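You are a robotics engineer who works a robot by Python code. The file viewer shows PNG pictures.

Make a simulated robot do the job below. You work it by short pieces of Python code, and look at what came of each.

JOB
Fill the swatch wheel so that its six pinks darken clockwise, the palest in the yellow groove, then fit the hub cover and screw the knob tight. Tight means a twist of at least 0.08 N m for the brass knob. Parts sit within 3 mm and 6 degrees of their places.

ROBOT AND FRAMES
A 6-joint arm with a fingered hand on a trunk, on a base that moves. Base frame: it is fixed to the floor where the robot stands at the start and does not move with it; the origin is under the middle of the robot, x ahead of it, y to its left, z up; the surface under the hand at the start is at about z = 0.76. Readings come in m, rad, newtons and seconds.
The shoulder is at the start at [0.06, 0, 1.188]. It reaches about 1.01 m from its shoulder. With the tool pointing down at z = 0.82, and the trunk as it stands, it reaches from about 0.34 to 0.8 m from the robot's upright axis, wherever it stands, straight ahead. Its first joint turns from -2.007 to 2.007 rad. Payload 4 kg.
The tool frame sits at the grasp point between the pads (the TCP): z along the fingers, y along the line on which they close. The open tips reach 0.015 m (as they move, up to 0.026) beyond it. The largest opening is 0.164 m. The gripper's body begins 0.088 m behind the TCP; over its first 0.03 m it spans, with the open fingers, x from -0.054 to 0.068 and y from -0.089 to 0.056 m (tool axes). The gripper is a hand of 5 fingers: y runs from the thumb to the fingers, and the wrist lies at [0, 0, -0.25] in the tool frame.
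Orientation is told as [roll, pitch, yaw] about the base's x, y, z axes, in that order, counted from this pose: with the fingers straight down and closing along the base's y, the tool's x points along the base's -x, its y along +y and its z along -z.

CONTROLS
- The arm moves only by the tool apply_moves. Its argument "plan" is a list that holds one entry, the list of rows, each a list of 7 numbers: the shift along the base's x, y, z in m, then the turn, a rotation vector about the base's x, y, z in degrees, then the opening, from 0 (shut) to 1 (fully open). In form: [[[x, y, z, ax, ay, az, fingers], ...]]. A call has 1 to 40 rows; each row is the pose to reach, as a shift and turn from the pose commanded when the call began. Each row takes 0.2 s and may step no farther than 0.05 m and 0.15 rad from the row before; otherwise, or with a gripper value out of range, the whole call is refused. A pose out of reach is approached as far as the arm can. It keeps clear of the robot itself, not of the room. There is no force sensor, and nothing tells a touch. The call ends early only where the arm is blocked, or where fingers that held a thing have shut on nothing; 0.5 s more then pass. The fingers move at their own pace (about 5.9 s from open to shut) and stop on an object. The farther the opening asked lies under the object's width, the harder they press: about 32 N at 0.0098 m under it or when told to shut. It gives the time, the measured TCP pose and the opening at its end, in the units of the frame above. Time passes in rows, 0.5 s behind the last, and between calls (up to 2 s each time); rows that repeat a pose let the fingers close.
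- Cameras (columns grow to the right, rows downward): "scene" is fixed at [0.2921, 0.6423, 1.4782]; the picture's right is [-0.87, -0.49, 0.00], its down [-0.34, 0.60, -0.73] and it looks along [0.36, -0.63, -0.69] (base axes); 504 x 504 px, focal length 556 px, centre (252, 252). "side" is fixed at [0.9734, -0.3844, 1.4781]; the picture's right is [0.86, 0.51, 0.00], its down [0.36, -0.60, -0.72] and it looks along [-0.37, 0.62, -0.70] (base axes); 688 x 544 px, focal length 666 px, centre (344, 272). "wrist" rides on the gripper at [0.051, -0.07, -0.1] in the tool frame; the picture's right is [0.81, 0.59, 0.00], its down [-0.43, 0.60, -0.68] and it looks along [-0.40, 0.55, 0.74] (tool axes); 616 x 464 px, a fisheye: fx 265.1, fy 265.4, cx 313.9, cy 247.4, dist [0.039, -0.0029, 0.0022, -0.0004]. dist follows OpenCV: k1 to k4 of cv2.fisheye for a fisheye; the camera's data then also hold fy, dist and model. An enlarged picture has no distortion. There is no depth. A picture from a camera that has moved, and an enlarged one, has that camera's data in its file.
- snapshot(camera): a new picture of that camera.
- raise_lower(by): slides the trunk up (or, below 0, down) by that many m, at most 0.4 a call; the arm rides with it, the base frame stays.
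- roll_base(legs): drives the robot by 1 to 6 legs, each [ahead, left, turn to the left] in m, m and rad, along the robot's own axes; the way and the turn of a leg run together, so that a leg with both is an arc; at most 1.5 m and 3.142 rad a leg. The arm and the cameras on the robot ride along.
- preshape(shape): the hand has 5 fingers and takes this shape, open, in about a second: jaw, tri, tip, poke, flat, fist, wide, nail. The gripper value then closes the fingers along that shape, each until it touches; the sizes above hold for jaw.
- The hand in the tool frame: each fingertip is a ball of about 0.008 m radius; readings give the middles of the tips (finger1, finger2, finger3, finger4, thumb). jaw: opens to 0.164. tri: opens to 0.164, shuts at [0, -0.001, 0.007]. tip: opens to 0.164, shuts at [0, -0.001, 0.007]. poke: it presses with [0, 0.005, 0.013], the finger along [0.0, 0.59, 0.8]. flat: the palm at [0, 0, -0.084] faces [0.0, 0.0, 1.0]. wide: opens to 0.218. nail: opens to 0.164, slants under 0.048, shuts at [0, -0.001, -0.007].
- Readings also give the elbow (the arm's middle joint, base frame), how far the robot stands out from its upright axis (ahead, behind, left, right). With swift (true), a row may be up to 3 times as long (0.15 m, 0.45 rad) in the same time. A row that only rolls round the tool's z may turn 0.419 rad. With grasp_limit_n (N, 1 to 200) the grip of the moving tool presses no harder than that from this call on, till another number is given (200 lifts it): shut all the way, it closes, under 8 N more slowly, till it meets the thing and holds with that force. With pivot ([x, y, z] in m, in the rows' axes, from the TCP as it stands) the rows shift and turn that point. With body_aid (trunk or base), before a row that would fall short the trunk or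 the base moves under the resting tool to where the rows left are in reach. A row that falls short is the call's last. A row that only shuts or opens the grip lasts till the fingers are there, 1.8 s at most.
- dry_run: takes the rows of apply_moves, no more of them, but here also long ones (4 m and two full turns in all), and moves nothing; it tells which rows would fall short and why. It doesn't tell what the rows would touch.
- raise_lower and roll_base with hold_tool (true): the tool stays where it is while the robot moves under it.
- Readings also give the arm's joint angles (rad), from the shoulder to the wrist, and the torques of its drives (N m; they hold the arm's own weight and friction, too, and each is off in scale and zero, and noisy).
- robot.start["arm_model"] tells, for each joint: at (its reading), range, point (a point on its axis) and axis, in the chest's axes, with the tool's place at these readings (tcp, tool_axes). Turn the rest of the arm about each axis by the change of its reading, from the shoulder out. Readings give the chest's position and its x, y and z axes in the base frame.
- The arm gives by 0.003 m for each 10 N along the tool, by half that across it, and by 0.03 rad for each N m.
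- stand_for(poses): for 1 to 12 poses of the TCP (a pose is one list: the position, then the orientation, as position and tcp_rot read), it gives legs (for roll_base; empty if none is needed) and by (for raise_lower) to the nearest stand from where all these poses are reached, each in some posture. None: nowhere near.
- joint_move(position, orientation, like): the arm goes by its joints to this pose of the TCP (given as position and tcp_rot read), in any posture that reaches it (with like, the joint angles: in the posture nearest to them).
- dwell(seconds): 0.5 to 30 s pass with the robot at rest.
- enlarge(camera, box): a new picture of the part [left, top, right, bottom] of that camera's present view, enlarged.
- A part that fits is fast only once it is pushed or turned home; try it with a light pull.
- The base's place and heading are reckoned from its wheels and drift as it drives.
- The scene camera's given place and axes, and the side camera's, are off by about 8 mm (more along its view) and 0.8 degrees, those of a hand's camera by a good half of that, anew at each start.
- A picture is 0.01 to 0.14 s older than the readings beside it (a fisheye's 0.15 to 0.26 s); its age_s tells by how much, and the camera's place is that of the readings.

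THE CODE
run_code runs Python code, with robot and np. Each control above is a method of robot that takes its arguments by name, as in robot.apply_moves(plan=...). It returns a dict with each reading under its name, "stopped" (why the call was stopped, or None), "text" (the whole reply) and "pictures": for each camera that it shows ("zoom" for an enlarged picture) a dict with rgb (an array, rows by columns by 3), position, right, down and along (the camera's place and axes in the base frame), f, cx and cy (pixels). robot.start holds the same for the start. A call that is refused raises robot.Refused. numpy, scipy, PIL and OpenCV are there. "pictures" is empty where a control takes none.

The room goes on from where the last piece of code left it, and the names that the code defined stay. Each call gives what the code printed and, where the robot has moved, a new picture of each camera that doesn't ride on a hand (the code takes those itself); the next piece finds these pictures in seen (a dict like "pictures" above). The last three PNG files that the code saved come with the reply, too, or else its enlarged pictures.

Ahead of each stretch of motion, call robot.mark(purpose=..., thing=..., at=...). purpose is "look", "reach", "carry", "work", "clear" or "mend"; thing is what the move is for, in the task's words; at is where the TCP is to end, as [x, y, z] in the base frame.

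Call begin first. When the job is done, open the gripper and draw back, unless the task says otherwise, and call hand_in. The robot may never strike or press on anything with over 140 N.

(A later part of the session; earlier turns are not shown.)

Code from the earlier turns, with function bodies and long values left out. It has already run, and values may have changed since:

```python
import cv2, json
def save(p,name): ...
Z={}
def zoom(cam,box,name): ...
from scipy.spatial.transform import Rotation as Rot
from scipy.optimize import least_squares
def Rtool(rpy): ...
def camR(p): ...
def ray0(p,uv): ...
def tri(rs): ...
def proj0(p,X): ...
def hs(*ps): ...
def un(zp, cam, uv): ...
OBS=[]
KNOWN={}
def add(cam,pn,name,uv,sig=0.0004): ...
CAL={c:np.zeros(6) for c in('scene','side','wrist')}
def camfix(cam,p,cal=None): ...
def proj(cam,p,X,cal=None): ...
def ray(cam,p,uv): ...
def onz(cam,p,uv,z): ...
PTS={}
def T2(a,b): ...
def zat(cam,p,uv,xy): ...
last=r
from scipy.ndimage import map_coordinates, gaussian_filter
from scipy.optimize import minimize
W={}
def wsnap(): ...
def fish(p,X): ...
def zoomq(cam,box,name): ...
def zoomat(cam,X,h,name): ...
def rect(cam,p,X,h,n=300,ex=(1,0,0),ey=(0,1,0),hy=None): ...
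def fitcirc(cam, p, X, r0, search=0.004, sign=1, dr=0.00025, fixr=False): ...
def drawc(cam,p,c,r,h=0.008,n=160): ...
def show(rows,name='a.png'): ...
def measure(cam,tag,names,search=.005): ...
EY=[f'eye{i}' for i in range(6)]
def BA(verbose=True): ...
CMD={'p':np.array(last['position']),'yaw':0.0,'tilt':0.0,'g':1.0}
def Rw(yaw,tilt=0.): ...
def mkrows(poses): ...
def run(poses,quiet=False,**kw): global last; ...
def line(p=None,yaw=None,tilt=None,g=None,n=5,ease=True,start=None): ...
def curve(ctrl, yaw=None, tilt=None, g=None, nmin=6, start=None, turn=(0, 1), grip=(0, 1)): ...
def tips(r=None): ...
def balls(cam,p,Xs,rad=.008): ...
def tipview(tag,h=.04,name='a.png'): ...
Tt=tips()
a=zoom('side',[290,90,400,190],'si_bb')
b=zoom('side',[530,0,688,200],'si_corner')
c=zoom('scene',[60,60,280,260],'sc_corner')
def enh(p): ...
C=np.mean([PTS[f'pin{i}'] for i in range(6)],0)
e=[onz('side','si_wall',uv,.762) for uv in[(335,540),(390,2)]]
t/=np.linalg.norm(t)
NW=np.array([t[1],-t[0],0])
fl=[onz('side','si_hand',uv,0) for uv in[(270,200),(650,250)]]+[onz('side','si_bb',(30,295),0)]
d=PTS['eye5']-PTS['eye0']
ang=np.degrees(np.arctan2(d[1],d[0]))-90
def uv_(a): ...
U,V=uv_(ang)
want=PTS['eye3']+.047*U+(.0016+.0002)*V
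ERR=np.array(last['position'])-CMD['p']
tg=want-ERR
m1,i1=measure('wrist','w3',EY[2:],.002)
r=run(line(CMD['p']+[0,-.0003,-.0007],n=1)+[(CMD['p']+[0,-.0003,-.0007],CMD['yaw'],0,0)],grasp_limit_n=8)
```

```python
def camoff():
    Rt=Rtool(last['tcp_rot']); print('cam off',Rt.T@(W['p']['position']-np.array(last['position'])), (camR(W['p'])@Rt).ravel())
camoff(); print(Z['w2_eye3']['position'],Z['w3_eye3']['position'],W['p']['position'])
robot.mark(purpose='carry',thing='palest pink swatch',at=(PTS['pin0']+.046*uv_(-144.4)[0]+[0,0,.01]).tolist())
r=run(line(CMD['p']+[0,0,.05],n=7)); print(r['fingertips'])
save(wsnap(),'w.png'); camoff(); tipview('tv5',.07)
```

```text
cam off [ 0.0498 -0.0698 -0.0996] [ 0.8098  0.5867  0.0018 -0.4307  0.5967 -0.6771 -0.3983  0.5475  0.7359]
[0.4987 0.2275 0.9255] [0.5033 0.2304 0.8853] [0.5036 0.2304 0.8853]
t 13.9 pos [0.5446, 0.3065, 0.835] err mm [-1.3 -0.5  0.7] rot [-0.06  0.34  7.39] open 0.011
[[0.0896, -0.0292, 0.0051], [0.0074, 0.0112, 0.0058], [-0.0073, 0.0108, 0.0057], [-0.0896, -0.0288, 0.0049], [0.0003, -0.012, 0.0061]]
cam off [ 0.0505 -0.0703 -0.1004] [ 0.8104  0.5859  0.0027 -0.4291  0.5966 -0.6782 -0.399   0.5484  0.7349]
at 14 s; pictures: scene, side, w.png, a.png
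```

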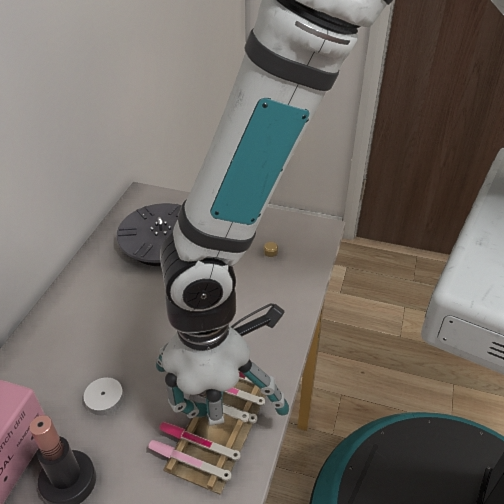

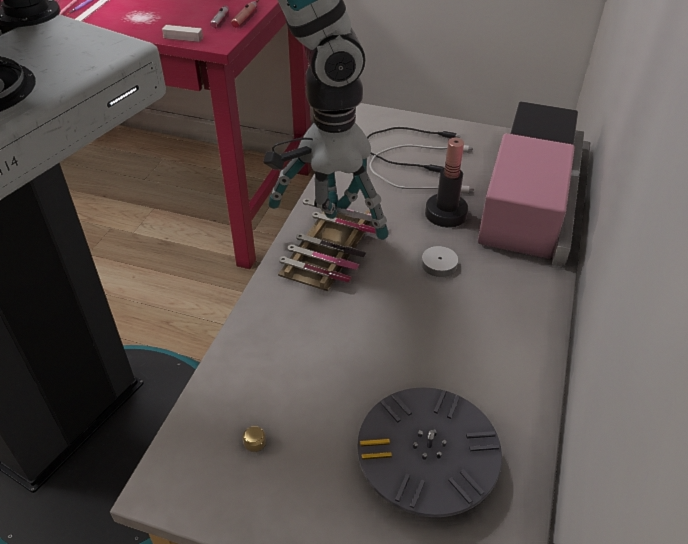

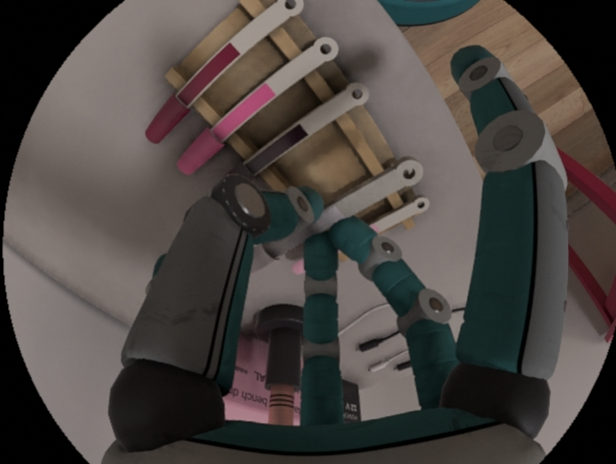

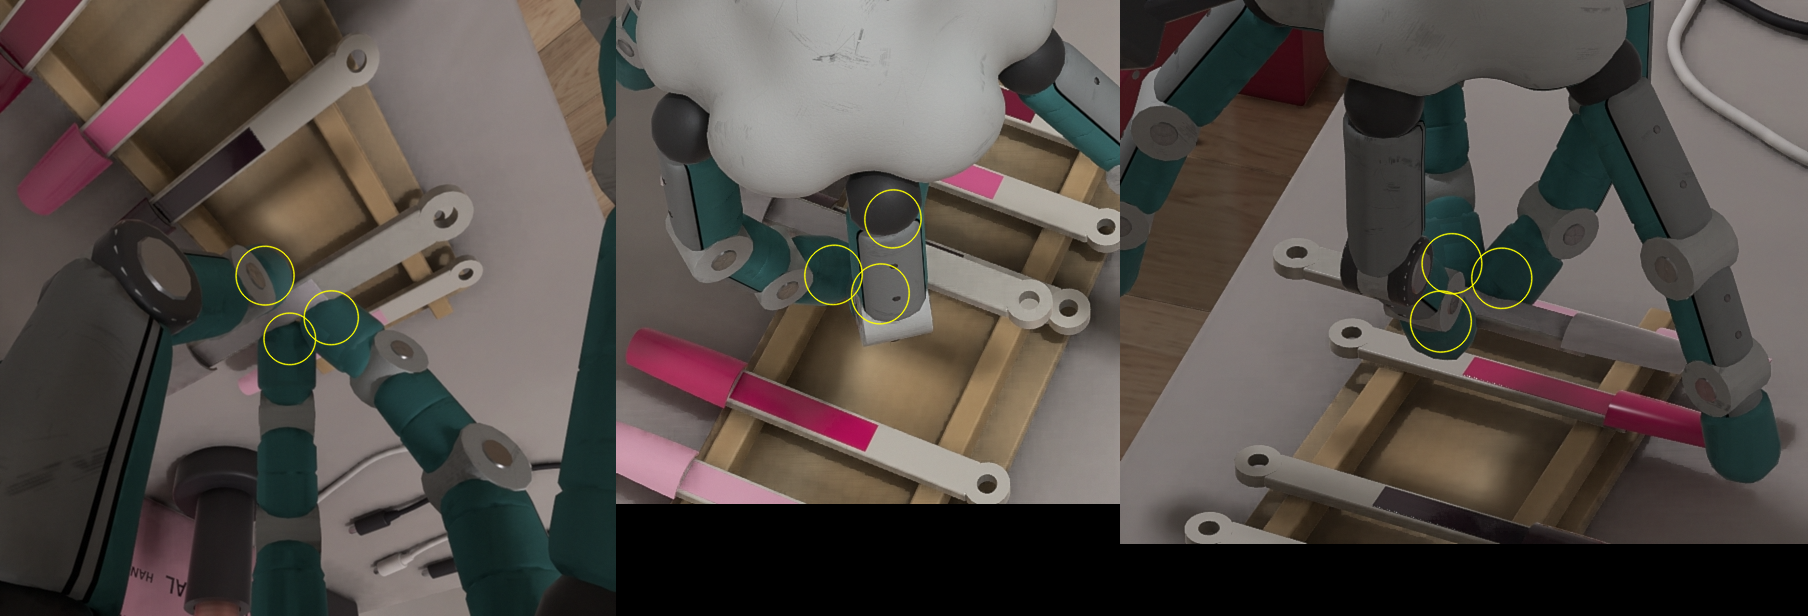

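```python
print(robot.dry_run(plan=[[[0,0,0,0,0,0,0]]])['text']); print(tips())
r=robot.snapshot(camera='wrist'); print(r.keys()); save(r['pictures']['wrist'],'w.png')
```

```text
every row is in reach
fingertips at the last pose, as now bent (base frame): [[0.459, 0.265, 0.83], [0.536, 0.316, 0.829], [0.55, 0.318, 0.829], [0.637, 0.289, 0.83], [0.546, 0.294, 0.829]]
[[0.4595 0.266  0.8305]
 [0.5358 0.3166 0.8292]
 [0.5504 0.3181 0.8292]
 [0.6371 0.2895 0.8296]
 [0.5458 0.2946 0.8289]]
dict_keys(['stopped', 'text', 'taken', 'pictures'])
at 14 s; pictures: scene, side, w.png
```

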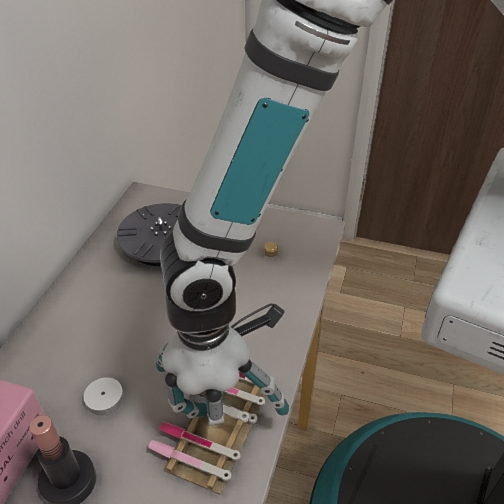

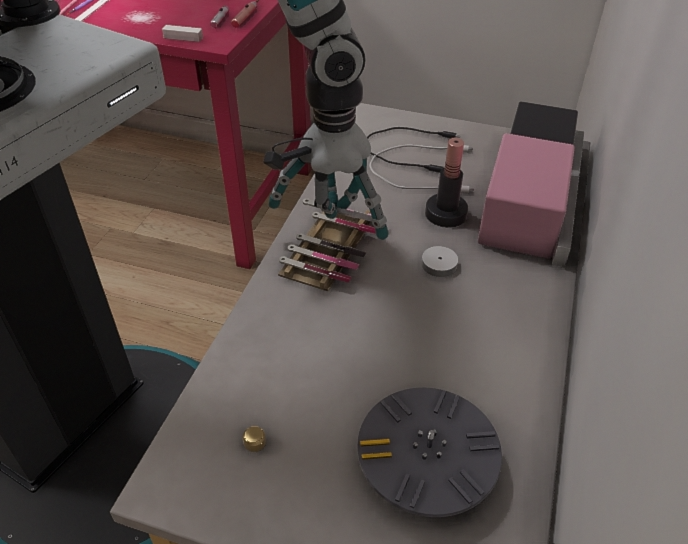

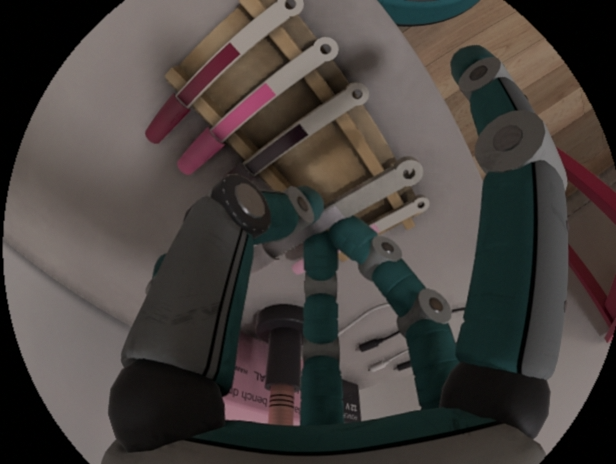

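```python
def fit2(cam,p,X,search=.004,r1=.00289,r2=.00645,ex=None,ey=None):
    # hole and outer ring together
    if isinstance(p,str): p=Z[p]
    g=gaussian_filter(p['rgb'].astype(float).mean(2),0.7); th=np.linspace(0,2*np.pi,72,endpoint=False)
    ex=np.array([1.,0,0]) if ex is None else ex; ey=np.array([0,1.,0]) if ey is None else ey
    D=np.outer(np.cos(th),ex)+np.outer(np.sin(th),ey); dr=.0002
    RR=np.array([r1+dr,r1-dr,r2-dr,r2+dr])[:,None,None]*D[None]
    def sc(q):
        uv=proj(cam,p,np.array(X)+q[0]*ex+q[1]*ey+RR*(1+q[2]*100))-.5
        v=map_coordinates(g,[uv[...,1],uv[...,0]],order=1,mode='nearest'); d=np.concatenate([v[0]-v[1],v[2]-v[3]])
        return -np.mean(np.sign(d)*np.sqrt(np.abs(d)))
    gs=np.arange(-search,search+1e-9,.00025)
    b=min(((sc((x,y,0)),x,y) for x in gs for y in gs)); q0=np.array([b[1],b[2],0])
    s=minimize(sc,q0,method='Nelder-Mead',options=dict(initial_simplex=np.vstack([q0,q0+np.eye(3)*.00015]),xatol=1e-6,fatol=1e-4))
    c=np.array(X)+s.x[0]*ex+s.x[1]*ey; k=1+s.x[2]*100
    n=260;h=.013; im=rect(cam,p,c,h,n,ex,ey).copy()
    for rr in(r1,r2): cv2.circle(im,(int((n-1)*8),int((n-1)*8)),int(rr*k/h*(n-1)*8),(0,255,0),1,cv2.LINE_AA,4)
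    return c,k,-s.fun,proj(cam,p,c),im
def findeye(X,tag,cams=('scene','side','wrist'),search=.004,ex=None,ey=None):
    out={};ims=[]
    for cam in cams:
        p=zoomat(cam,X,.025,f'{tag}_{cam}'); c,k,sc,uv,im=fit2(cam,p,X,search,ex=ex,ey=ey); out[cam]=ray(cam,p,uv); out[cam+'_uv']=uv; out[cam+'_k']=k; out[cam+'_c']=c; ims.append(im)
        print(cam,((c-X)*1000).round(2),'scale',round(k,3),'score',round(sc,1))
    return out,ims
wsnap()
Xg=PTS['eye3']+[0,0,.05]
o,ims=findeye(Xg,'h1'); E,e=tri([o['scene'],o['side']]); print(E,e)
Rt=Rtool(last['tcp_rot']); print('eye in tool',Rt.T@(E-np.array(last['position'])))
U,V=uv_(7.3)
rs=[]
for cam in('side','wrist'):
    p=zoomat(cam,E+.055*U,.065,f'h1s_{cam}'); im=rect(cam,p,E+.055*U,.065,1040,U,V,hy=.012).copy()
    for yy in(-4.5,4.5): cv2.line(im,(0,int(95.5-yy*8)),(1040,int(95.5-yy*8)),(0,255,0),1)
    rs.append([im])
show([ims]+rs)
```

```text
scene [-0.55 -0.67  0.  ] scale 1.01 score 5.1
side [-0.71 -0.44  0.  ] scale 0.994 score 5.6
wrist [-1.23  1.91  0.  ] scale 1.02 score 5.5
[0.4984 0.2983 0.83  ] [np.float64(3.885330865533122e-06), np.float64(3.885330865397375e-06)]
eye in tool [ 0.0468 -0.0022  0.0053]
at 14 s; pictures: a.png
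```

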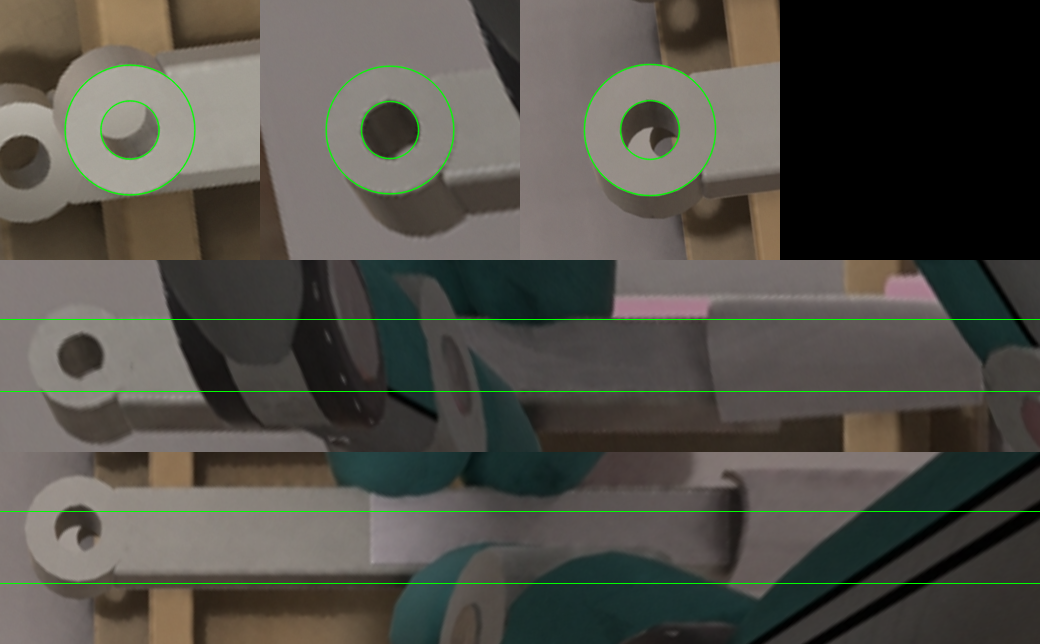

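```python
def nrm(p,uv): return (np.array(uv)-[p['cx'],p['cy']])/p['f']
print(nrm(Z['tv3_wrist'],(603,78)),nrm(Z['tv4_wrist'],(600,100)),nrm(Z['h1_wrist'],o['wrist_uv']))
m1,i1=measure('wrist','w5',['eye1','eye2','eye5'],.003)
m2,i2=measure('side','si5',['eye0','eye1','eye2','eye4'],.003)
m3,i3=measure('scene','sc5',['eye2','eye4','eye5'],.003)
BA()
```

```text
[ 0.3653 -0.3028] [ 0.3812 -0.2974] [ 0.3837 -0.2955]
w5 eye1 [-0.61  1.23] 2.96 9.1
w5 eye2 [-0.65  1.63] 2.93 7.3
w5 eye5 [-0.77  2.81] 2.94 8.7
si5 eye0 [-0.04  0.05] 2.9 8.5
si5 eye1 [-0.03  0.04] 2.89 9.1
si5 eye2 [-0.01  0.05] 2.86 6.7
si5 eye4 [ 0.03 -0.04] 2.88 8.4
sc5 eye2 [ 0.03 -0.02] 2.91 8.7
sc5 eye4 [-0. -0.] 2.91 9.6
sc5 eye5 [-0.01  0.01] 2.9 9.8
cost 62.69315199015793 131
scene [ 0.0062 -0.0097  0.0009 -0.0131  0.0087  0.0005] [0.0021 0.0015 0.001  0.0018 0.0027 0.0014]
side [-0.006  -0.0002 -0.0096  0.0018 -0.0054  0.0031] [0.0012 0.0013 0.0013 0.0012 0.0012 0.0029]
wrist [-0.0032  0.0035  0.0073  0.0071  0.0025 -0.0027] [0.0006 0.0006 0.0006 0.0021 0.0017 0.0026]
cover [0.7165 0.3418 0.7755] [0.0005 0.0007 0.0007]
eye0 [0.5104 0.2097 0.7799] [0.0005 0.0005 0.0006]
eye1 [0.5066 0.2394 0.7799] [0.0004 0.0005 0.0006]
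eye2 [0.5028 0.2692 0.7799] [0.0004 0.0005 0.0006]
eye3 [0.499  0.2989 0.7799] [0.0004 0.0005 0.0006]
eye4 [0.4952 0.3286 0.7799] [0.0004 0.0005 0.0006]
eye5 [0.4914 0.3583 0.7798] [0.0004 0.0006 0.0006]
knob [ 0.6551 -0.0657  0.7788] [0.0009 0.0006 0.0008]
pin0 [0.8351 0.0079 0.8062] [0.0008 0.0008 0.0009]
pin1 [0.8334 0.0248 0.8062] [0.0008 0.0008 0.0009]
pin2 [0.8473 0.0346 0.8062] [0.0008 0.0008 0.0009]
pin3 [0.8627 0.0276 0.8062] [0.0008 0.0009 0.0009]
pin4 [0.8643 0.0108 0.8062] [0.0008 0.0009 0.0009]
pin5 [0.8505 0.0009 0.8062] [0.0008 0.0008 0.0009]
post [0.8489 0.0179 0.8283] [0.0008 0.0008 0.0009]
w0 [-0.      0.0003 -0.      0.0013  0.0018 -0.0002]
w1 [ 0.0001 -0.0004 -0.0001 -0.0014 -0.0009 -0.0001]
w2 [ 0.0006 -0.0002  0.001  -0.0007 -0.0002  0.0002]
w3 [-0.0008  0.0005 -0.0008  0.002  -0.0003 -0.0004]
at 14 s; pictures: 117_zoom.png, 118_zoom.png, 119_zoom.png
```

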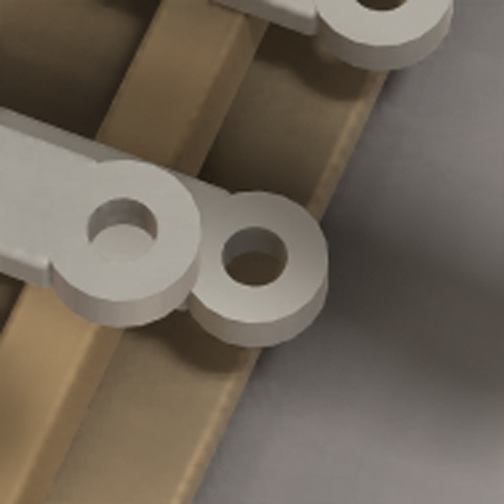

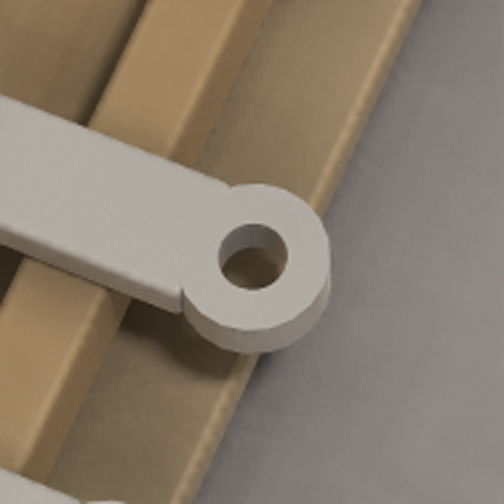

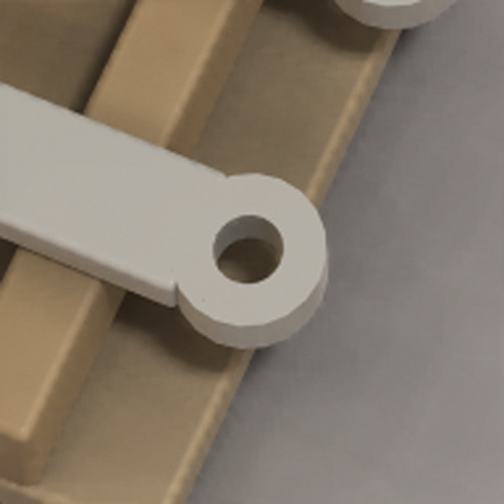

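```python
import inspect
for v in m1.values(): add(*v,.0001)
KNOWN_=dict(KNOWN)
def BA(verbose=True):
    names=sorted({o[2] for o in OBS if o[2] not in KNOWN}); views=sorted({o[1].split('_')[0] for o in OBS if o[0]=='wrist'})
    for n in names:
        if n not in PTS: PTS[n]=tri([ray(o[0],o[1],o[3]) for o in OBS if o[2]==n])[0]
    N=18+3*len(names); cams=('scene','side','wrist')
    RC=np.array([camR(Z[o[1]]) for o in OBS]); PO=np.array([Z[o[1]]['position'] for o in OBS])
    UV=np.array([(o[3]-[Z[o[1]]['cx'],Z[o[1]]['cy']])/Z[o[1]]['f'] for o in OBS]); SG=np.array([o[4] for o in OBS])
    ci=np.array([cams.index(o[0]) for o in OBS]); vi=np.array([views.index(o[1].split('_')[0]) if o[0]=='wrist' and o[2] not in KNOWN else len(views) for o in OBS])
    kn=list(KNOWN); pi_=np.array([(names+kn).index(o[2]) for o in OBS]); KP=np.array([KNOWN[k] for k in kn])
    def f(x):
        cal=x[:18].reshape(3,6); P=np.vstack([x[18:N].reshape(-1,3),KP]); V=np.vstack([x[N:].reshape(-1,6),np.zeros(6)])
        d=cal[ci]+V[vi]
        c=Rot.from_rotvec(d[:,3:]).apply(np.einsum('nij,nj->ni',RC,P[pi_]-PO)-d[:,:3])
        r=[((c[:,:2]/c[:,2:]-UV)*c[:,2:]/SG[:,None]).ravel(),(cal/(np.array([[1],[1],[.55]])*np.array([.005,.005,.009,.009,.009,.009]))).ravel(),(V[:-1]/[.001,.001,.001,.002,.002,.002]).ravel()]
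        for g in('eye','pin'):
            zs=np.array([P[names.index(f'{g}{i}')][2] for i in range(6)]); r.append((zs-zs.mean())/.0001)
        return np.concatenate(r)
    x0=np.concatenate([CAL[c] for c in cams]+[PTS[n] for n in names]+[np.zeros(6*len(views))])
    sol=least_squares(f,x0,x_scale=1e-3); x=sol.x
    for i,c in enumerate(cams): CAL[c]=x[6*i:6*i+6]
    for i,n in enumerate(names): PTS[n]=x[18+3*i:21+3*i]
    print('cost',2*sol.cost,len(sol.fun)-len(x0))
    if verbose:
        for i,v in enumerate(views): print(v,x[N+6*i:N+6*i+6])
BA(); print(CAL['wrist'],PTS['eye3'],PTS['pin0'])
C=np.mean([PTS[f'pin{i}'] for i in range(6)],0)
GA=[np.degrees(np.arctan2(*(PTS[f'pin{i}']-C)[1::-1])) for i in range(6)]; print(GA)
ZW=np.mean([zat('side','si_pins',(841-504,318),C)[2], zat('scene','sc_pins',(251,305),C)[2]]); print(ZW)
E,e=tri([ray('scene','h1_scene',o['scene_uv']),ray('side','h1_side',o['side_uv'])])
ERR=np.array([-.0013,-.0007,.0008])
eoff=Rw(CMD['yaw']).inv().apply(E-CMD['p']-ERR); print(eoff)
yaw=GA[0]; tilt=-3
tg=PTS['pin0']+[0,0,.0125]-Rw(yaw,tilt).apply(eoff)
ps=curve([CMD['p']+[0.03,-0.03,.07],tg+[-.03,.03,.11],tg+[0,0,.06],tg],yaw=yaw,tilt=tilt,turn=(0,.85))
print(len(ps),robot.dry_run(plan=[mkrows(ps)])['text'])
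robot.mark(purpose='carry',thing='palest pink swatch',at=(tg-[0,0,.01]).tolist())
r=run(ps); print(r['fingertips'],r['joint angles'])
```

```text
cost 56.071081249992595 137
w0 [ 0.      0.0007 -0.      0.0011  0.0015 -0.0006]
w1 [ 0.0003 -0.0007 -0.0003 -0.0005 -0.0009 -0.0004]
w2 [ 0.0004  0.0001  0.0009 -0.0001  0.      0.0001]
w3 [-0.001   0.0011 -0.0012  0.0011 -0.0003 -0.0002]
w5 [-0.0011 -0.0013  0.0007 -0.0007  0.0006  0.0007]
[-0.0028  0.0033  0.0075  0.0068  0.003  -0.0032] [0.4989 0.2991 0.78  ] [0.8345 0.008  0.8061]
[np.float64(-144.42599234295332), np.float64(155.51759132147538), np.float64(95.42606194772137), np.float64(35.444047649320666), np.float64(-24.373965941176046), np.float64(-84.49638601524214)]
0.7983710633490546
[-0.0469 -0.0017 -0.005 ]
26 every row is in reach
fingertips at the last pose, as now bent (base frame): [[0.852, 0.054, 0.817], [0.808, -0.026, 0.821], [0.797, -0.035, 0.821], [0.706, -0.05, 0.826], [0.789, -0.012, 0.821]]
STOPPED time_s: 17.1
position: [0.7346, 0.056, 0.9005]
tcp_rot: [-0.002, -0.032, -1.66]
opening: 0.0002
shape: tip
fingertips: [[0.1126, -0.0374, -0.0108], [0.007, 0.0061, 0.01], [-0.0074, 0.0057, 0.0098], [-0.1133, -0.0355, -0.0112], [0.0001, -0.0052, 0.0089]]
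joint angles: [-0.122, 0.635, 0.0, 1.854, -0.049, 0.66, 0.25]
joint torques: [-0.04, -14.9, -0.64, -6.94, -0.01, 0.12, 0.16]
elbow: [0.458, 0.0307, 1.451]
joints allow a turn about the tool's z of: [2.618, -3.142]
trunk travel left (down, up): [-0.716, 0.274]
robot x, y, heading: [0.1576, 0.0039, -0.002]
stands out: [0.632, 0.332, 0.308, 0.308]
chest position: [0.1629, 0.0014, 1.1881]
chest axes: [[1.0, 0.0005, -0.0021], [-0.0005, 1.0, -0.0008], [0.0021, 0.0008, 1.0]]
stopped in row 15: the held thing left the tool; the commanded pose is now the measured one
[[0.1126, -0.0374, -0.0108], [0.007, 0.0061, 0.01], [-0.0074, 0.0057, 0.0098], [-0.1133, -0.0355, -0.0112], [0.0001, -0.0052, 0.0089]] [-0.122, 0.635, 0.0, 1.854, -0.049, 0.66, 0.25]
at 17 s; pictures: scene, side
```

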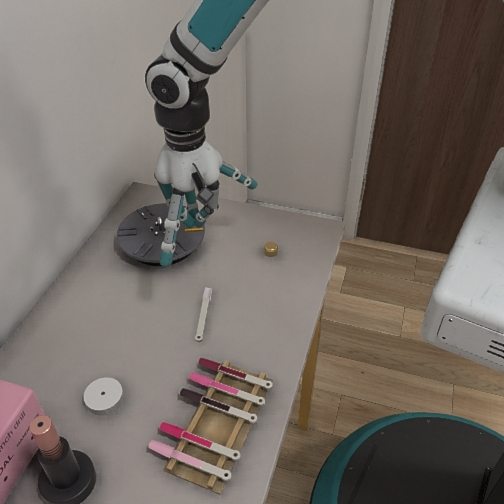

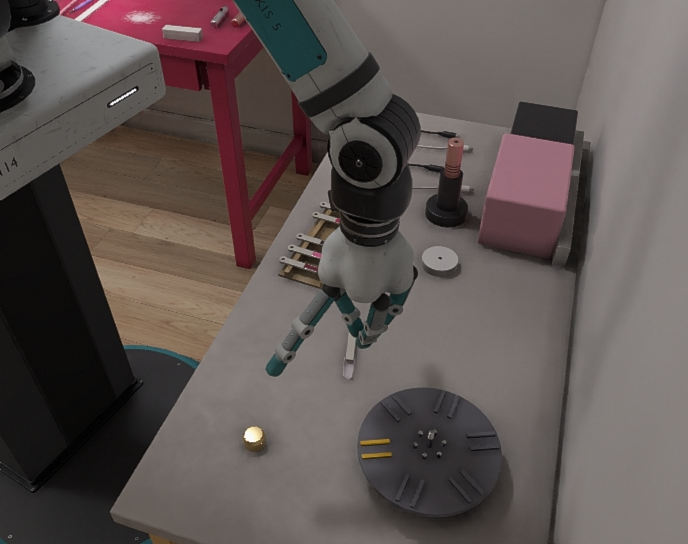

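```python
wsnap()
def held(tag,k,cams=('scene','side','wrist'),search=.005,Xg=None):
    Rr=Rw(CMD['yaw'],CMD['tilt']); Xg=np.array(last['position'])+Rr.apply(eoff) if Xg is None else Xg
    o,ims=findeye(Xg,tag,cams,search,Rr.apply([1.,0,0]),Rr.apply([0,1.,0]))
    E,e=tri([o['scene'],o['side']]); print('eye-pin mm',((E-PTS[f'pin{k}'])*1000).round(2),'gap',round(e[0]*1000,2))
    U,V=uv_(GA[k]); c=PTS[f'pin{k}']+.03*U
    show([ims,[zoomat(cam,c,.065,f'{tag}v_{cam}') for cam in('scene','side','wrist')]])
    return E,o
E,o=held('h2',0)
```

```text
scene [-0.08 -2.24  0.07] scale 1.011 score 1.1
side [-4.17 -2.32  0.25] scale 1.011 score 0.2
wrist [-1.16 -6.97  0.26] scale 1.001 score 0.6
eye-pin mm [-65.58  74.58  88.14] gap 1.69
at 17 s; pictures: a.png
```

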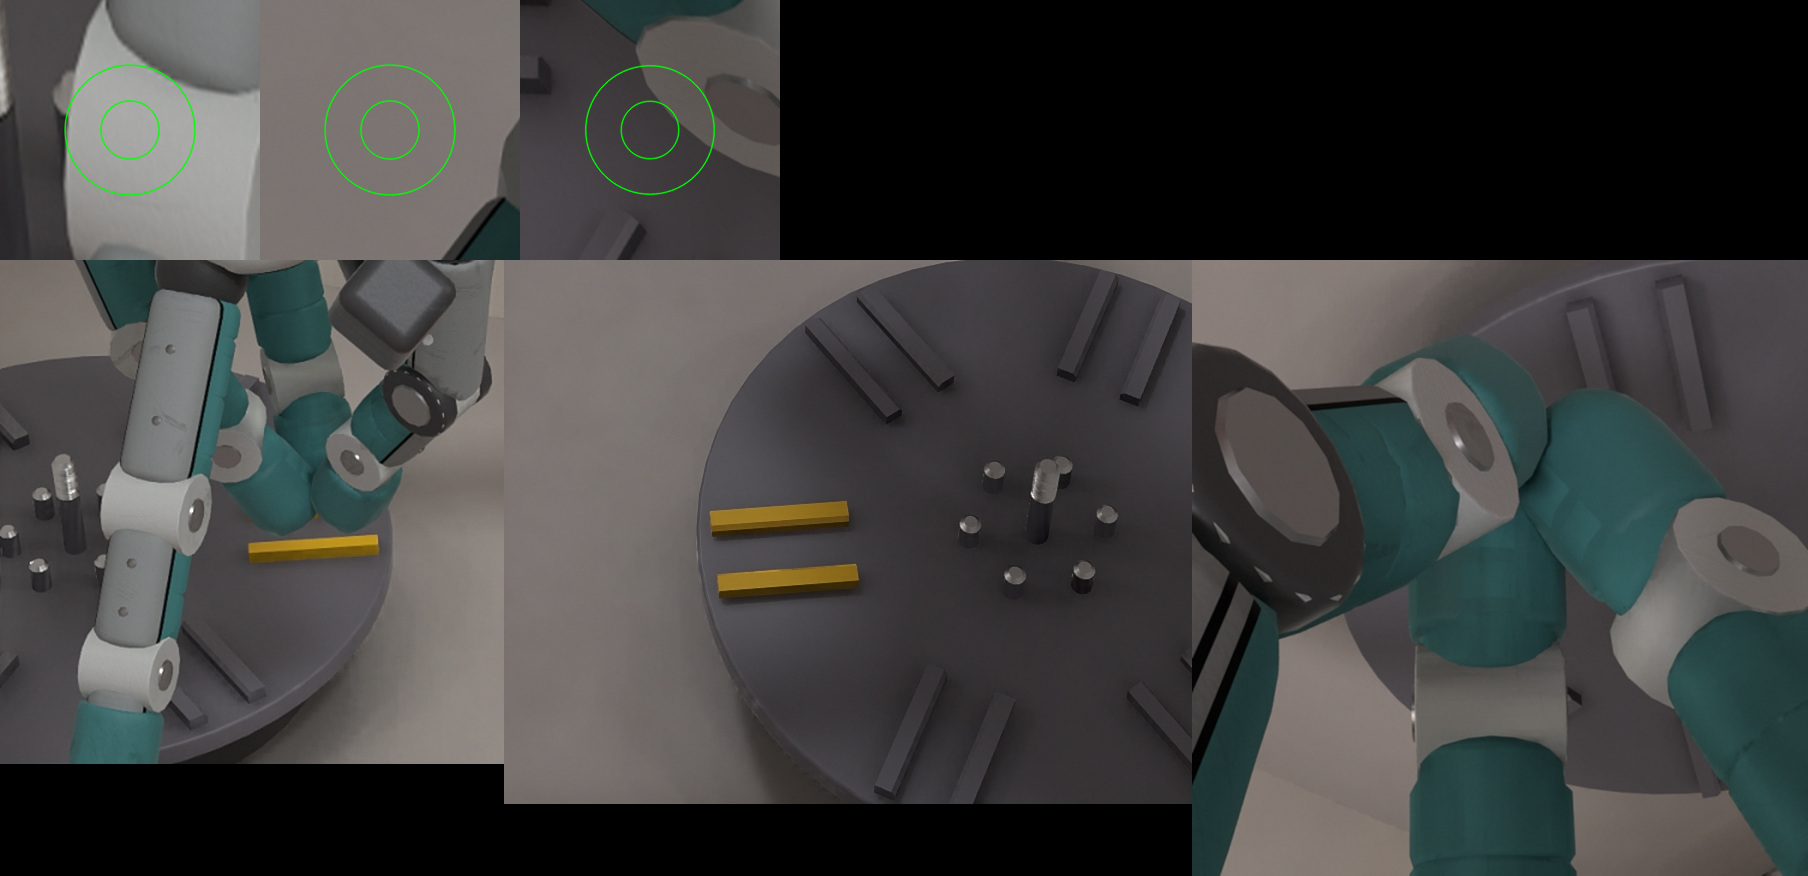

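```python
a=zoom('scene',[168,278,240,350],'sc_drop'); b=zoom('side',[310,318,392,384],'si_drop'); save(wsnap(),'w.png'); show([[a,b]])
print(onz('scene','sc0',(199,338),.765),onz('scene','sc0',(208,288),.765))
```

```text
[0.6561 0.1786 0.765 ] [0.7054 0.0764 0.765 ]
at 17 s; pictures: si_drop.png, w.png, a.png
```

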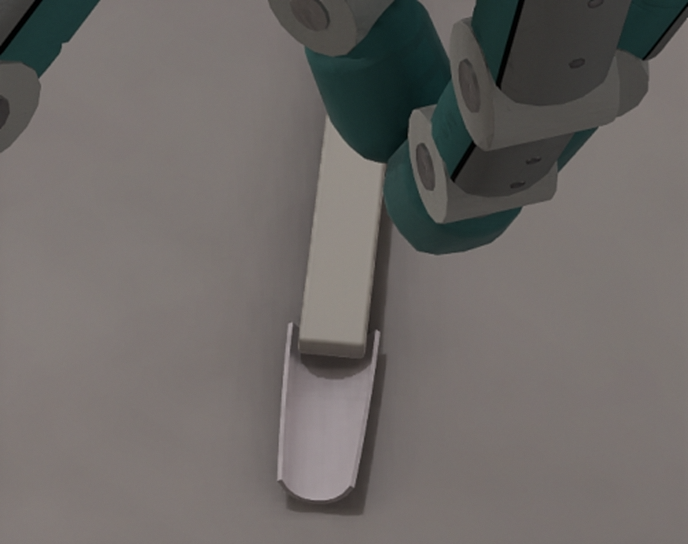

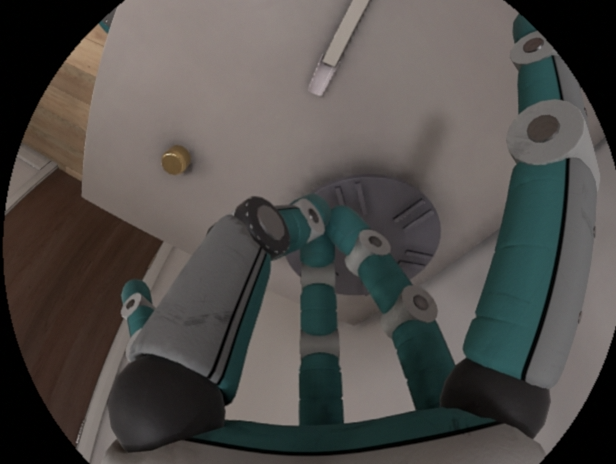

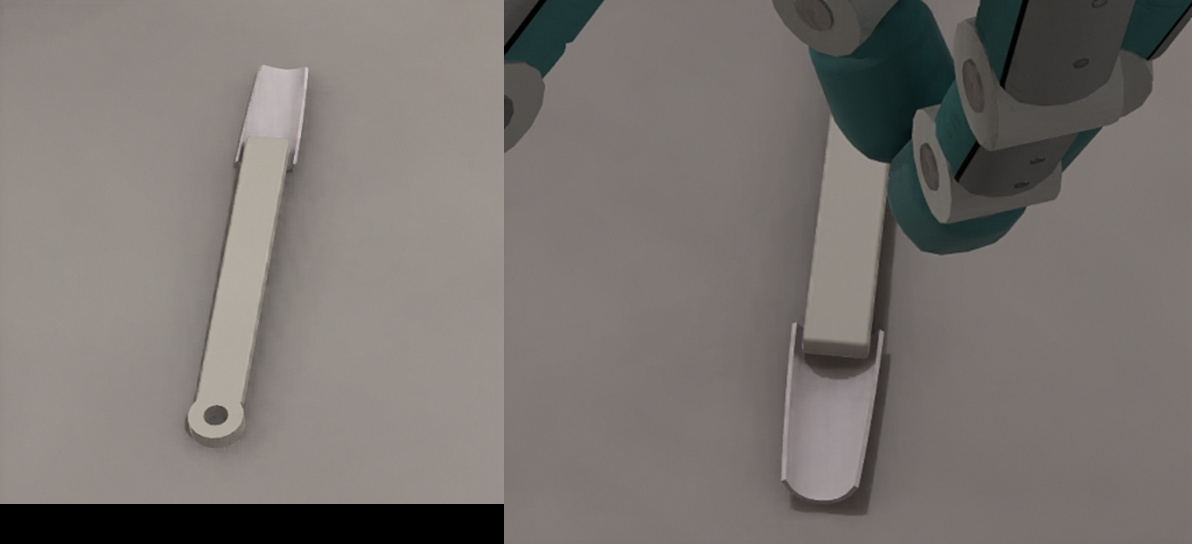

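```python
from math import comb
CMD={'p':np.array(last['position']),'e':np.degrees(last['tcp_rot'])[::-1].copy(),'g':1.0}
def Rw(e): return Rot.from_euler('ZYX',e,degrees=True)
def cur(): return (CMD['p'].copy(),CMD['e'].copy(),CMD['g'])
def mkrows(poses):
    R00=Rw(CMD['e'])
    return [[*map(float,np.array(p)-CMD['p']),*map(float,np.degrees((Rw(e)*R00.inv()).as_rotvec())),float(g)] for p,e,g in poses]
def run(poses,**kw):
    global last
    for i in range(0,len(poses),40):
        ch=poses[i:i+40]
        r=robot.apply_moves(plan=[mkrows(ch)],**kw); last=r
        p,e,g=ch[-1]; CMD.update(p=np.array(p,float),e=np.array(e,float),g=g)
        if r['stopped']:
            CMD.update(p=np.array(r['position'])); print('STOPPED',r['text']); raise RuntimeError('stopped')
    print('t',r['time_s'],'pos',r['position'],'err mm',((np.array(r['position'])-CMD['p'])*1000).round(1),'ypr',np.degrees(r['tcp_rot'])[::-1].round(2),'open',r['opening'],'\n tips',r['fingertips'])
    return r
def line(p=None,e=None,g=None,n=5,ease=True,start=None):
    s=start or cur(); en=(s[0] if p is None else np.array(p,float),s[1] if e is None else np.array(e,float),s[2] if g is None else g); out=[]
    for i in range(1,n+1):
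        u=i/n; u=u*u*(3-2*u) if ease else u
        out.append(tuple(a+(b-a)*u for a,b in zip(s,en)))
    return out
def trap(u,a=.15):
    u=np.clip(u,0,1); v=1/(1-a)
    return v*u*u/(2*a) if u<a else (1-v*(1-u)**2/(2*a) if u>1-a else v*(u-a/2))
def curve(ctrl,e=None,g=None,nmin=6,start=None,turn=(0,1),grip=(0,1),step=.045):
    s=start or cur(); P=np.array([s[0]]+list(ctrl),float); k=len(P)-1
    e=s[1] if e is None else np.array(e,float); g=s[2] if g is None else g
    for n in range(nmin,120):
        out=[]
        for i in range(1,n+1):
            u=trap(i/n,.2); w=trap((i/n-turn[0])/(turn[1]-turn[0])); q=np.clip((i/n-grip[0])/(grip[1]-grip[0]),0,1)
            out.append((sum(comb(k,j)*u**j*(1-u)**(k-j)*P[j] for j in range(k+1)),s[1]+(e-s[1])*w,s[2]+(g-s[2])*q))
        al=[s]+out
        if max(np.linalg.norm(a[0]-b[0]) for a,b in zip(al,al[1:]))<step and max((Rw(a[1])*Rw(b[1]).inv()).magnitude() for a,b in zip(al,al[1:]))<.146: return out
def dry(ps): print(len(ps),robot.dry_run(plan=[mkrows(ps[:40])])['text'].split('\n')[0])
Xg=onz('scene','sc_drop',(216,415),.7665); tp=onz('scene','sc_drop',(266,138),.767); d=tp-Xg; SA=np.degrees(np.arctan2(d[1],d[0])); print(Xg,SA,np.linalg.norm(d))
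print(T2(('scene','sc_drop',(266,138)),('side','si_drop',(333,343))))
U,V=uv_(SA); g=Xg+.051*U
robot.mark(purpose='mend',thing='palest pink swatch',at=[g[0],g[1],.765])
r=robot.preshape(shape='nail'); print(r['fingertips'])
tg=np.array([g[0],g[1],.80])
ps=curve([tg+[0,0,.09],tg+[0,0,.05],tg],e=[SA,0,0],g=.021/.164,nmin=24,grip=(0,.2),turn=(0,.7)); dry(ps)
r=run(ps,grasp_limit_n=200)
wsnap(); tipview('tv6',.05)
```

```text
[0.6564 0.1784 0.7665] -64.3437729813923 0.08766058407814496
(array([0.6932, 0.1007, 0.7688]), [np.float64(0.00012626775330490907), np.float64(0.00012626775330524872)])
[[0.1133, -0.036, -0.0101], [0.0486, 0.066, 0.01], [-0.0483, 0.0664, 0.01], [-0.1124, -0.0354, -0.0104], [0.0009, -0.0865, 0.008]]
24 every row is in reach
t 23.5 pos [0.6781, 0.1329, 0.7992] err mm [-0.4  0.5 -0.8] ypr [-64.46   0.11   0.23] open 0.0211 
 tips [[0.1132, -0.0376, -0.0109], [0.0111, 0.0143, -0.0073], [-0.0107, 0.0154, -0.0067], [-0.1087, -0.0346, -0.0065], [0.0003, -0.0189, -0.0069]]
at 24 s; pictures: scene, side, a.png
```

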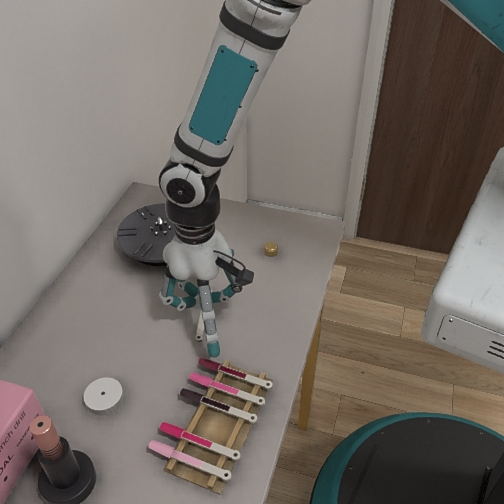

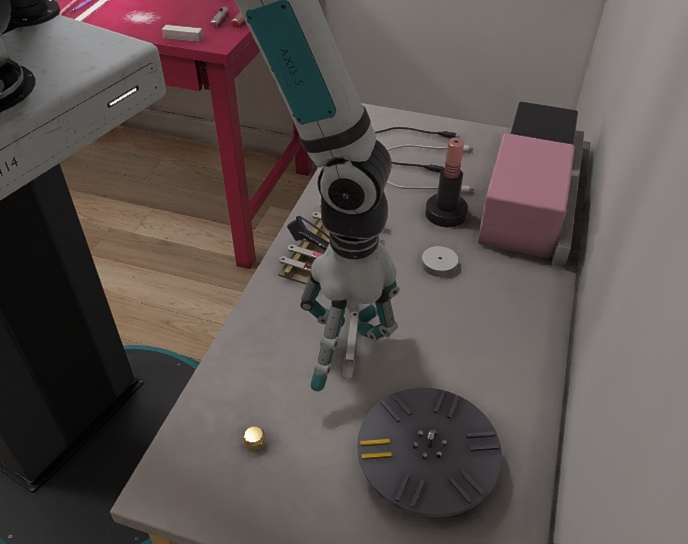

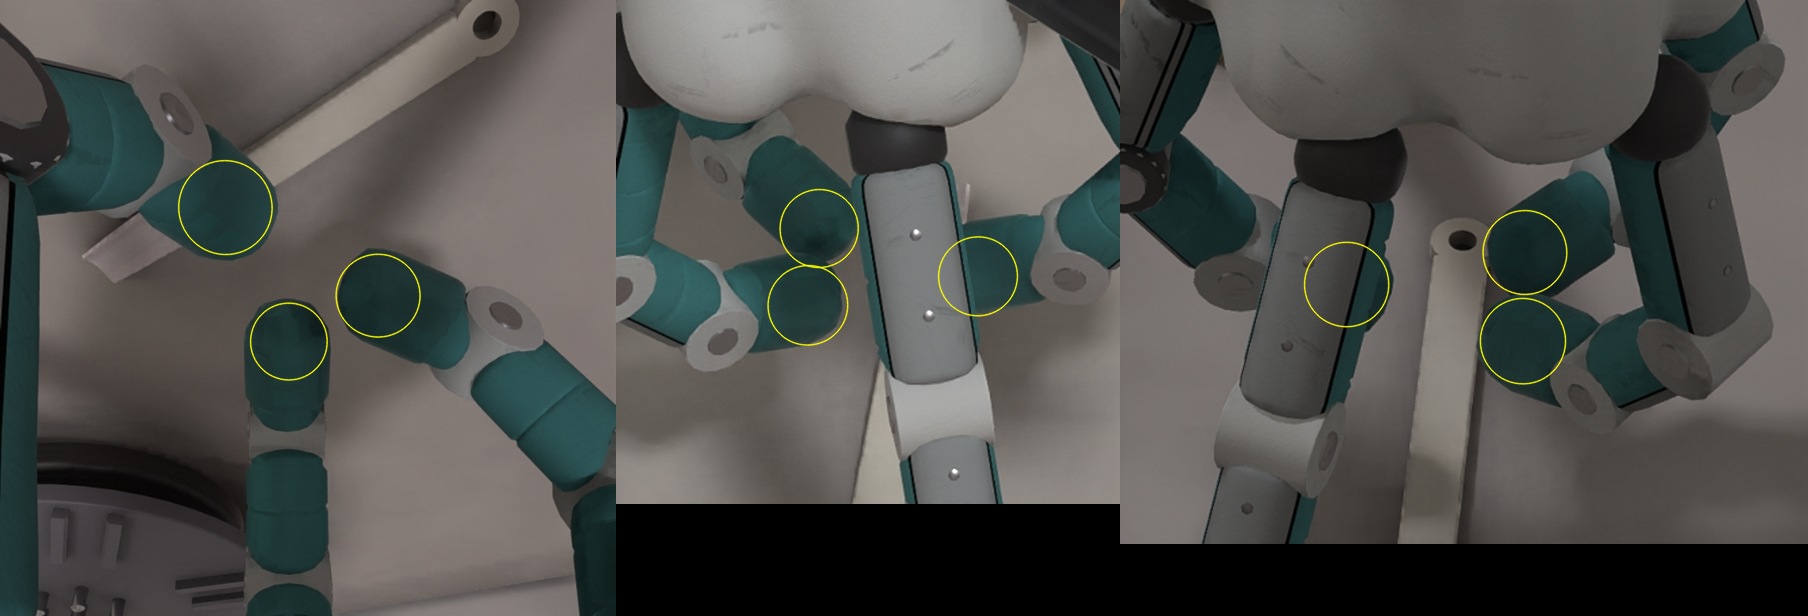

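```python
o,ims=findeye(Xg,'d1',('side','wrist'),.004); print(tri([o['side'],ray('scene','sc_drop',(216,415))]))
c,k,sc,uv,im=fit2('scene','sc_drop',Xg,.002); ED,e=tri([o['side'],ray('scene','sc_drop',uv)]); print(ED,e)
ez=PTS['eye0'][2]
print('rail end',onz('side','si_st1',(418,408),ez-.0045),onz('side','si_st1',(385,400),ez-.0045),'plate',onz('side','si_st1',(456,460),ez-.014),onz('side','si_st1',(38,328),ez-.014))
X=onz('side','si_st1',(456,460),ez-.014); print(zat('side','si_st1',(456,473),X))
U,V=uv_(SA)
for s_,y_ in[(.065,-52),(.066,-54.4),(.062,-50)]:
    u,v=uv_(y_); print(s_,y_,ED+s_*U+.002*v-.1132*u-.0376*v)
Tt=tips()[[1,2,4]]
show([[enh(zoomat(cam,Tt.mean(0),.03,f'nz_{cam}')) for cam in('wrist','scene','side')]])
```

```text
side [ 0.68 -0.95  0.  ] scale 0.984 score 5.0
wrist [-1.72 -0.07  0.  ] scale 0.978 score 5.8
(array([0.6568, 0.178 , 0.7658]), [np.float64(2.1234878455788594e-05), np.float64(2.123487845568712e-05)])
[0.6568 0.1781 0.7657] [np.float64(4.699445746974633e-06), np.float64(4.699445746984551e-06)]
rail end [0.59   0.2005 0.7755] [0.5839 0.1992 0.7755] plate [0.5978 0.2008 0.766 ] [0.5139 0.1902 0.766 ]
[0.5977 0.2007 0.7626]
0.065 -52 [0.5872 0.1867 0.7657]
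0.066 -54.4 [0.5905 0.1899 0.7657]
0.062 -50 [0.5836 0.186  0.7657]
at 24 s; pictures: a.png
```

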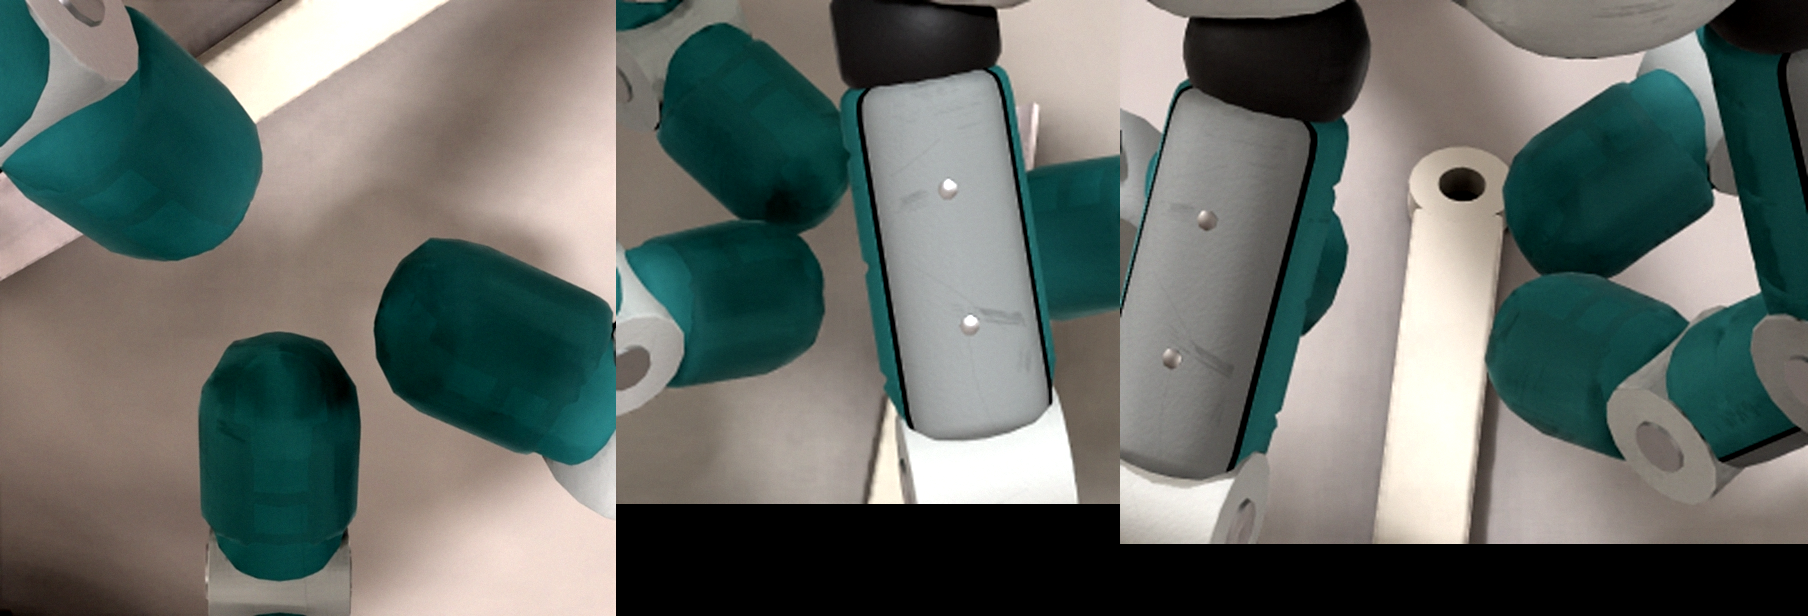

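```python
u,v=uv_(-52); tg=ED+.065*U+.002*v; tg[2]=.763
robot.mark(purpose='mend',thing='palest pink swatch',at=tg.tolist())
ps=curve([tg+[0,0,.034],tg+[0,0,.02],tg+[0,0,.005],tg],e=[-52,0,0],nmin=9,turn=(0,.4))
r=run(ps); print(r['joint torques'])
wsnap(); tipview('tv7',.04)
```

```text
t 25.6 pos [0.6864, 0.1218, 0.763] err mm [-0.1  1.1  0. ] ypr [-52.02   0.06  -0.06] open 0.0211 
 tips [[0.1132, -0.0376, -0.0109], [0.0111, 0.0143, -0.0073], [-0.0107, 0.0154, -0.0067], [-0.1087, -0.0346, -0.0065], [0.0003, -0.0189, -0.0069]]
[0.42, -15.02, -0.59, -5.03, 0.07, 0.07, 0.15]
at 26 s; pictures: scene, side, a.png
```

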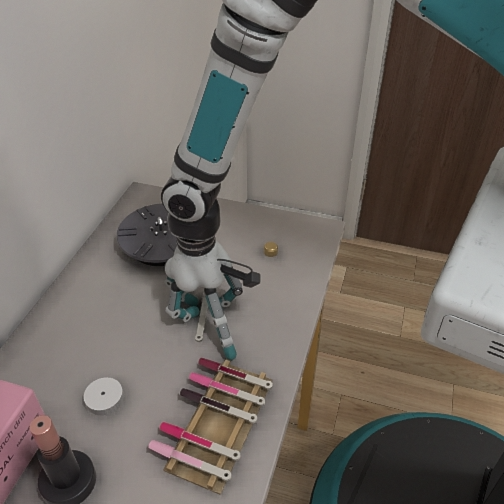

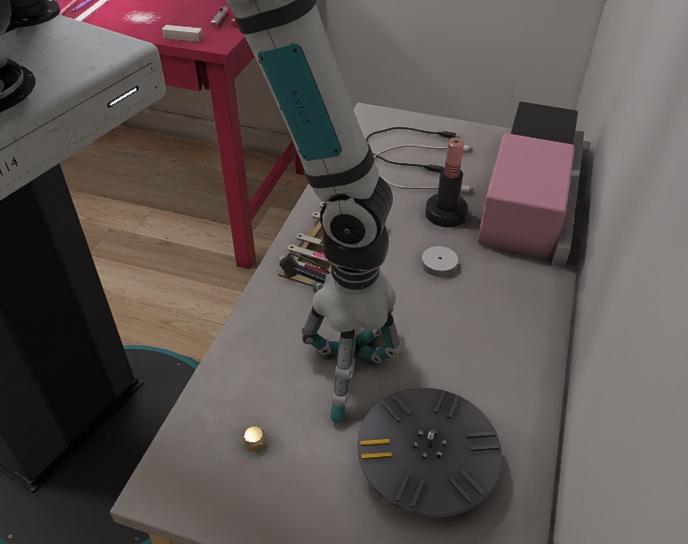

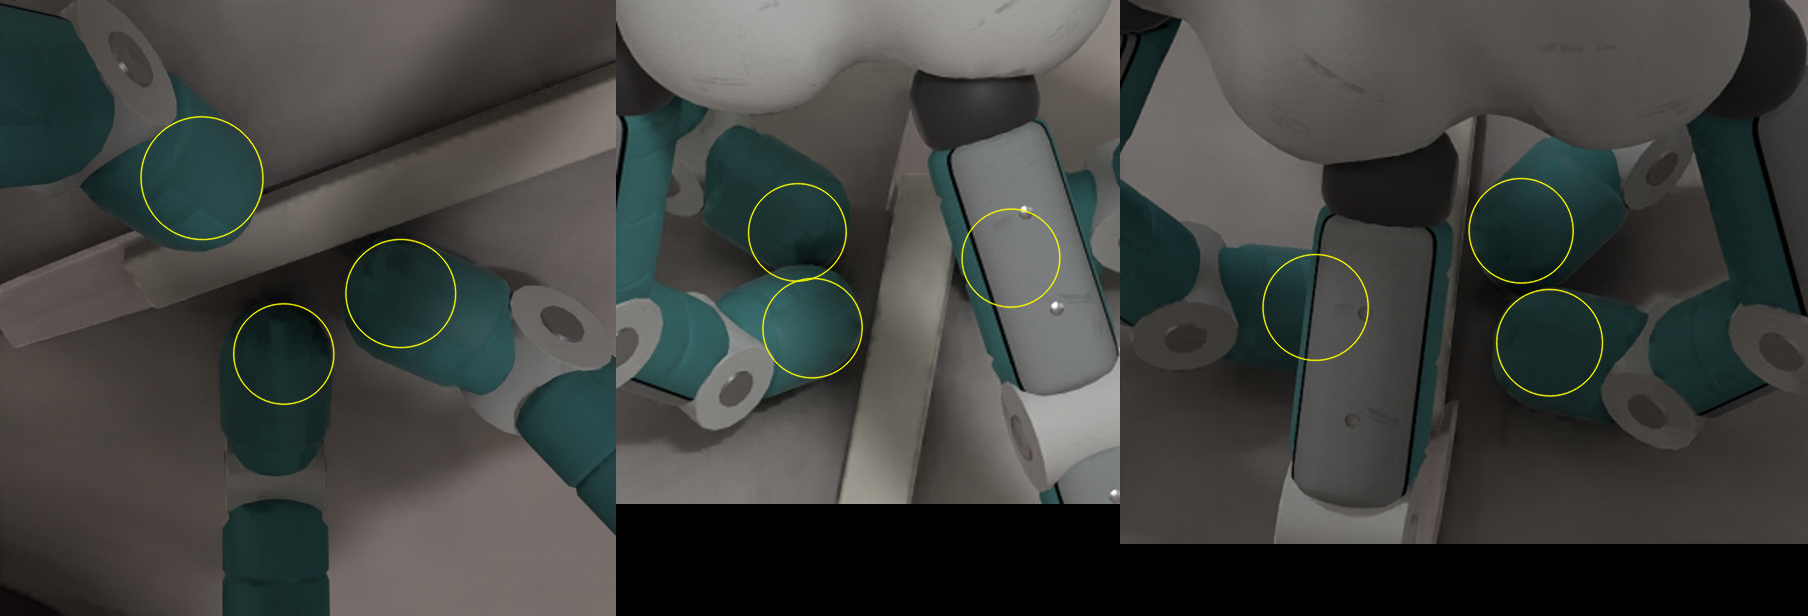

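```python
r=run(line(CMD['p']+[0,0,-.002],n=2)); print(r['joint torques'])
wsnap(); tipview('tv8',.04)
```

```text
t 26.2 pos [0.6866, 0.1214, 0.7606] err mm [ 0.1  0.7 -0.4] ypr [-52.02   0.06  -0.06] open 0.0211 
 tips [[0.1132, -0.0376, -0.0109], [0.0111, 0.0143, -0.0073], [-0.0107, 0.0154, -0.0067], [-0.1087, -0.0346, -0.0065], [0.0003, -0.0189, -0.0069]]
[0.42, -15.01, -0.64, -4.96, 0.07, 0.1, 0.16]
at 26 s; pictures: scene, side, a.png
```

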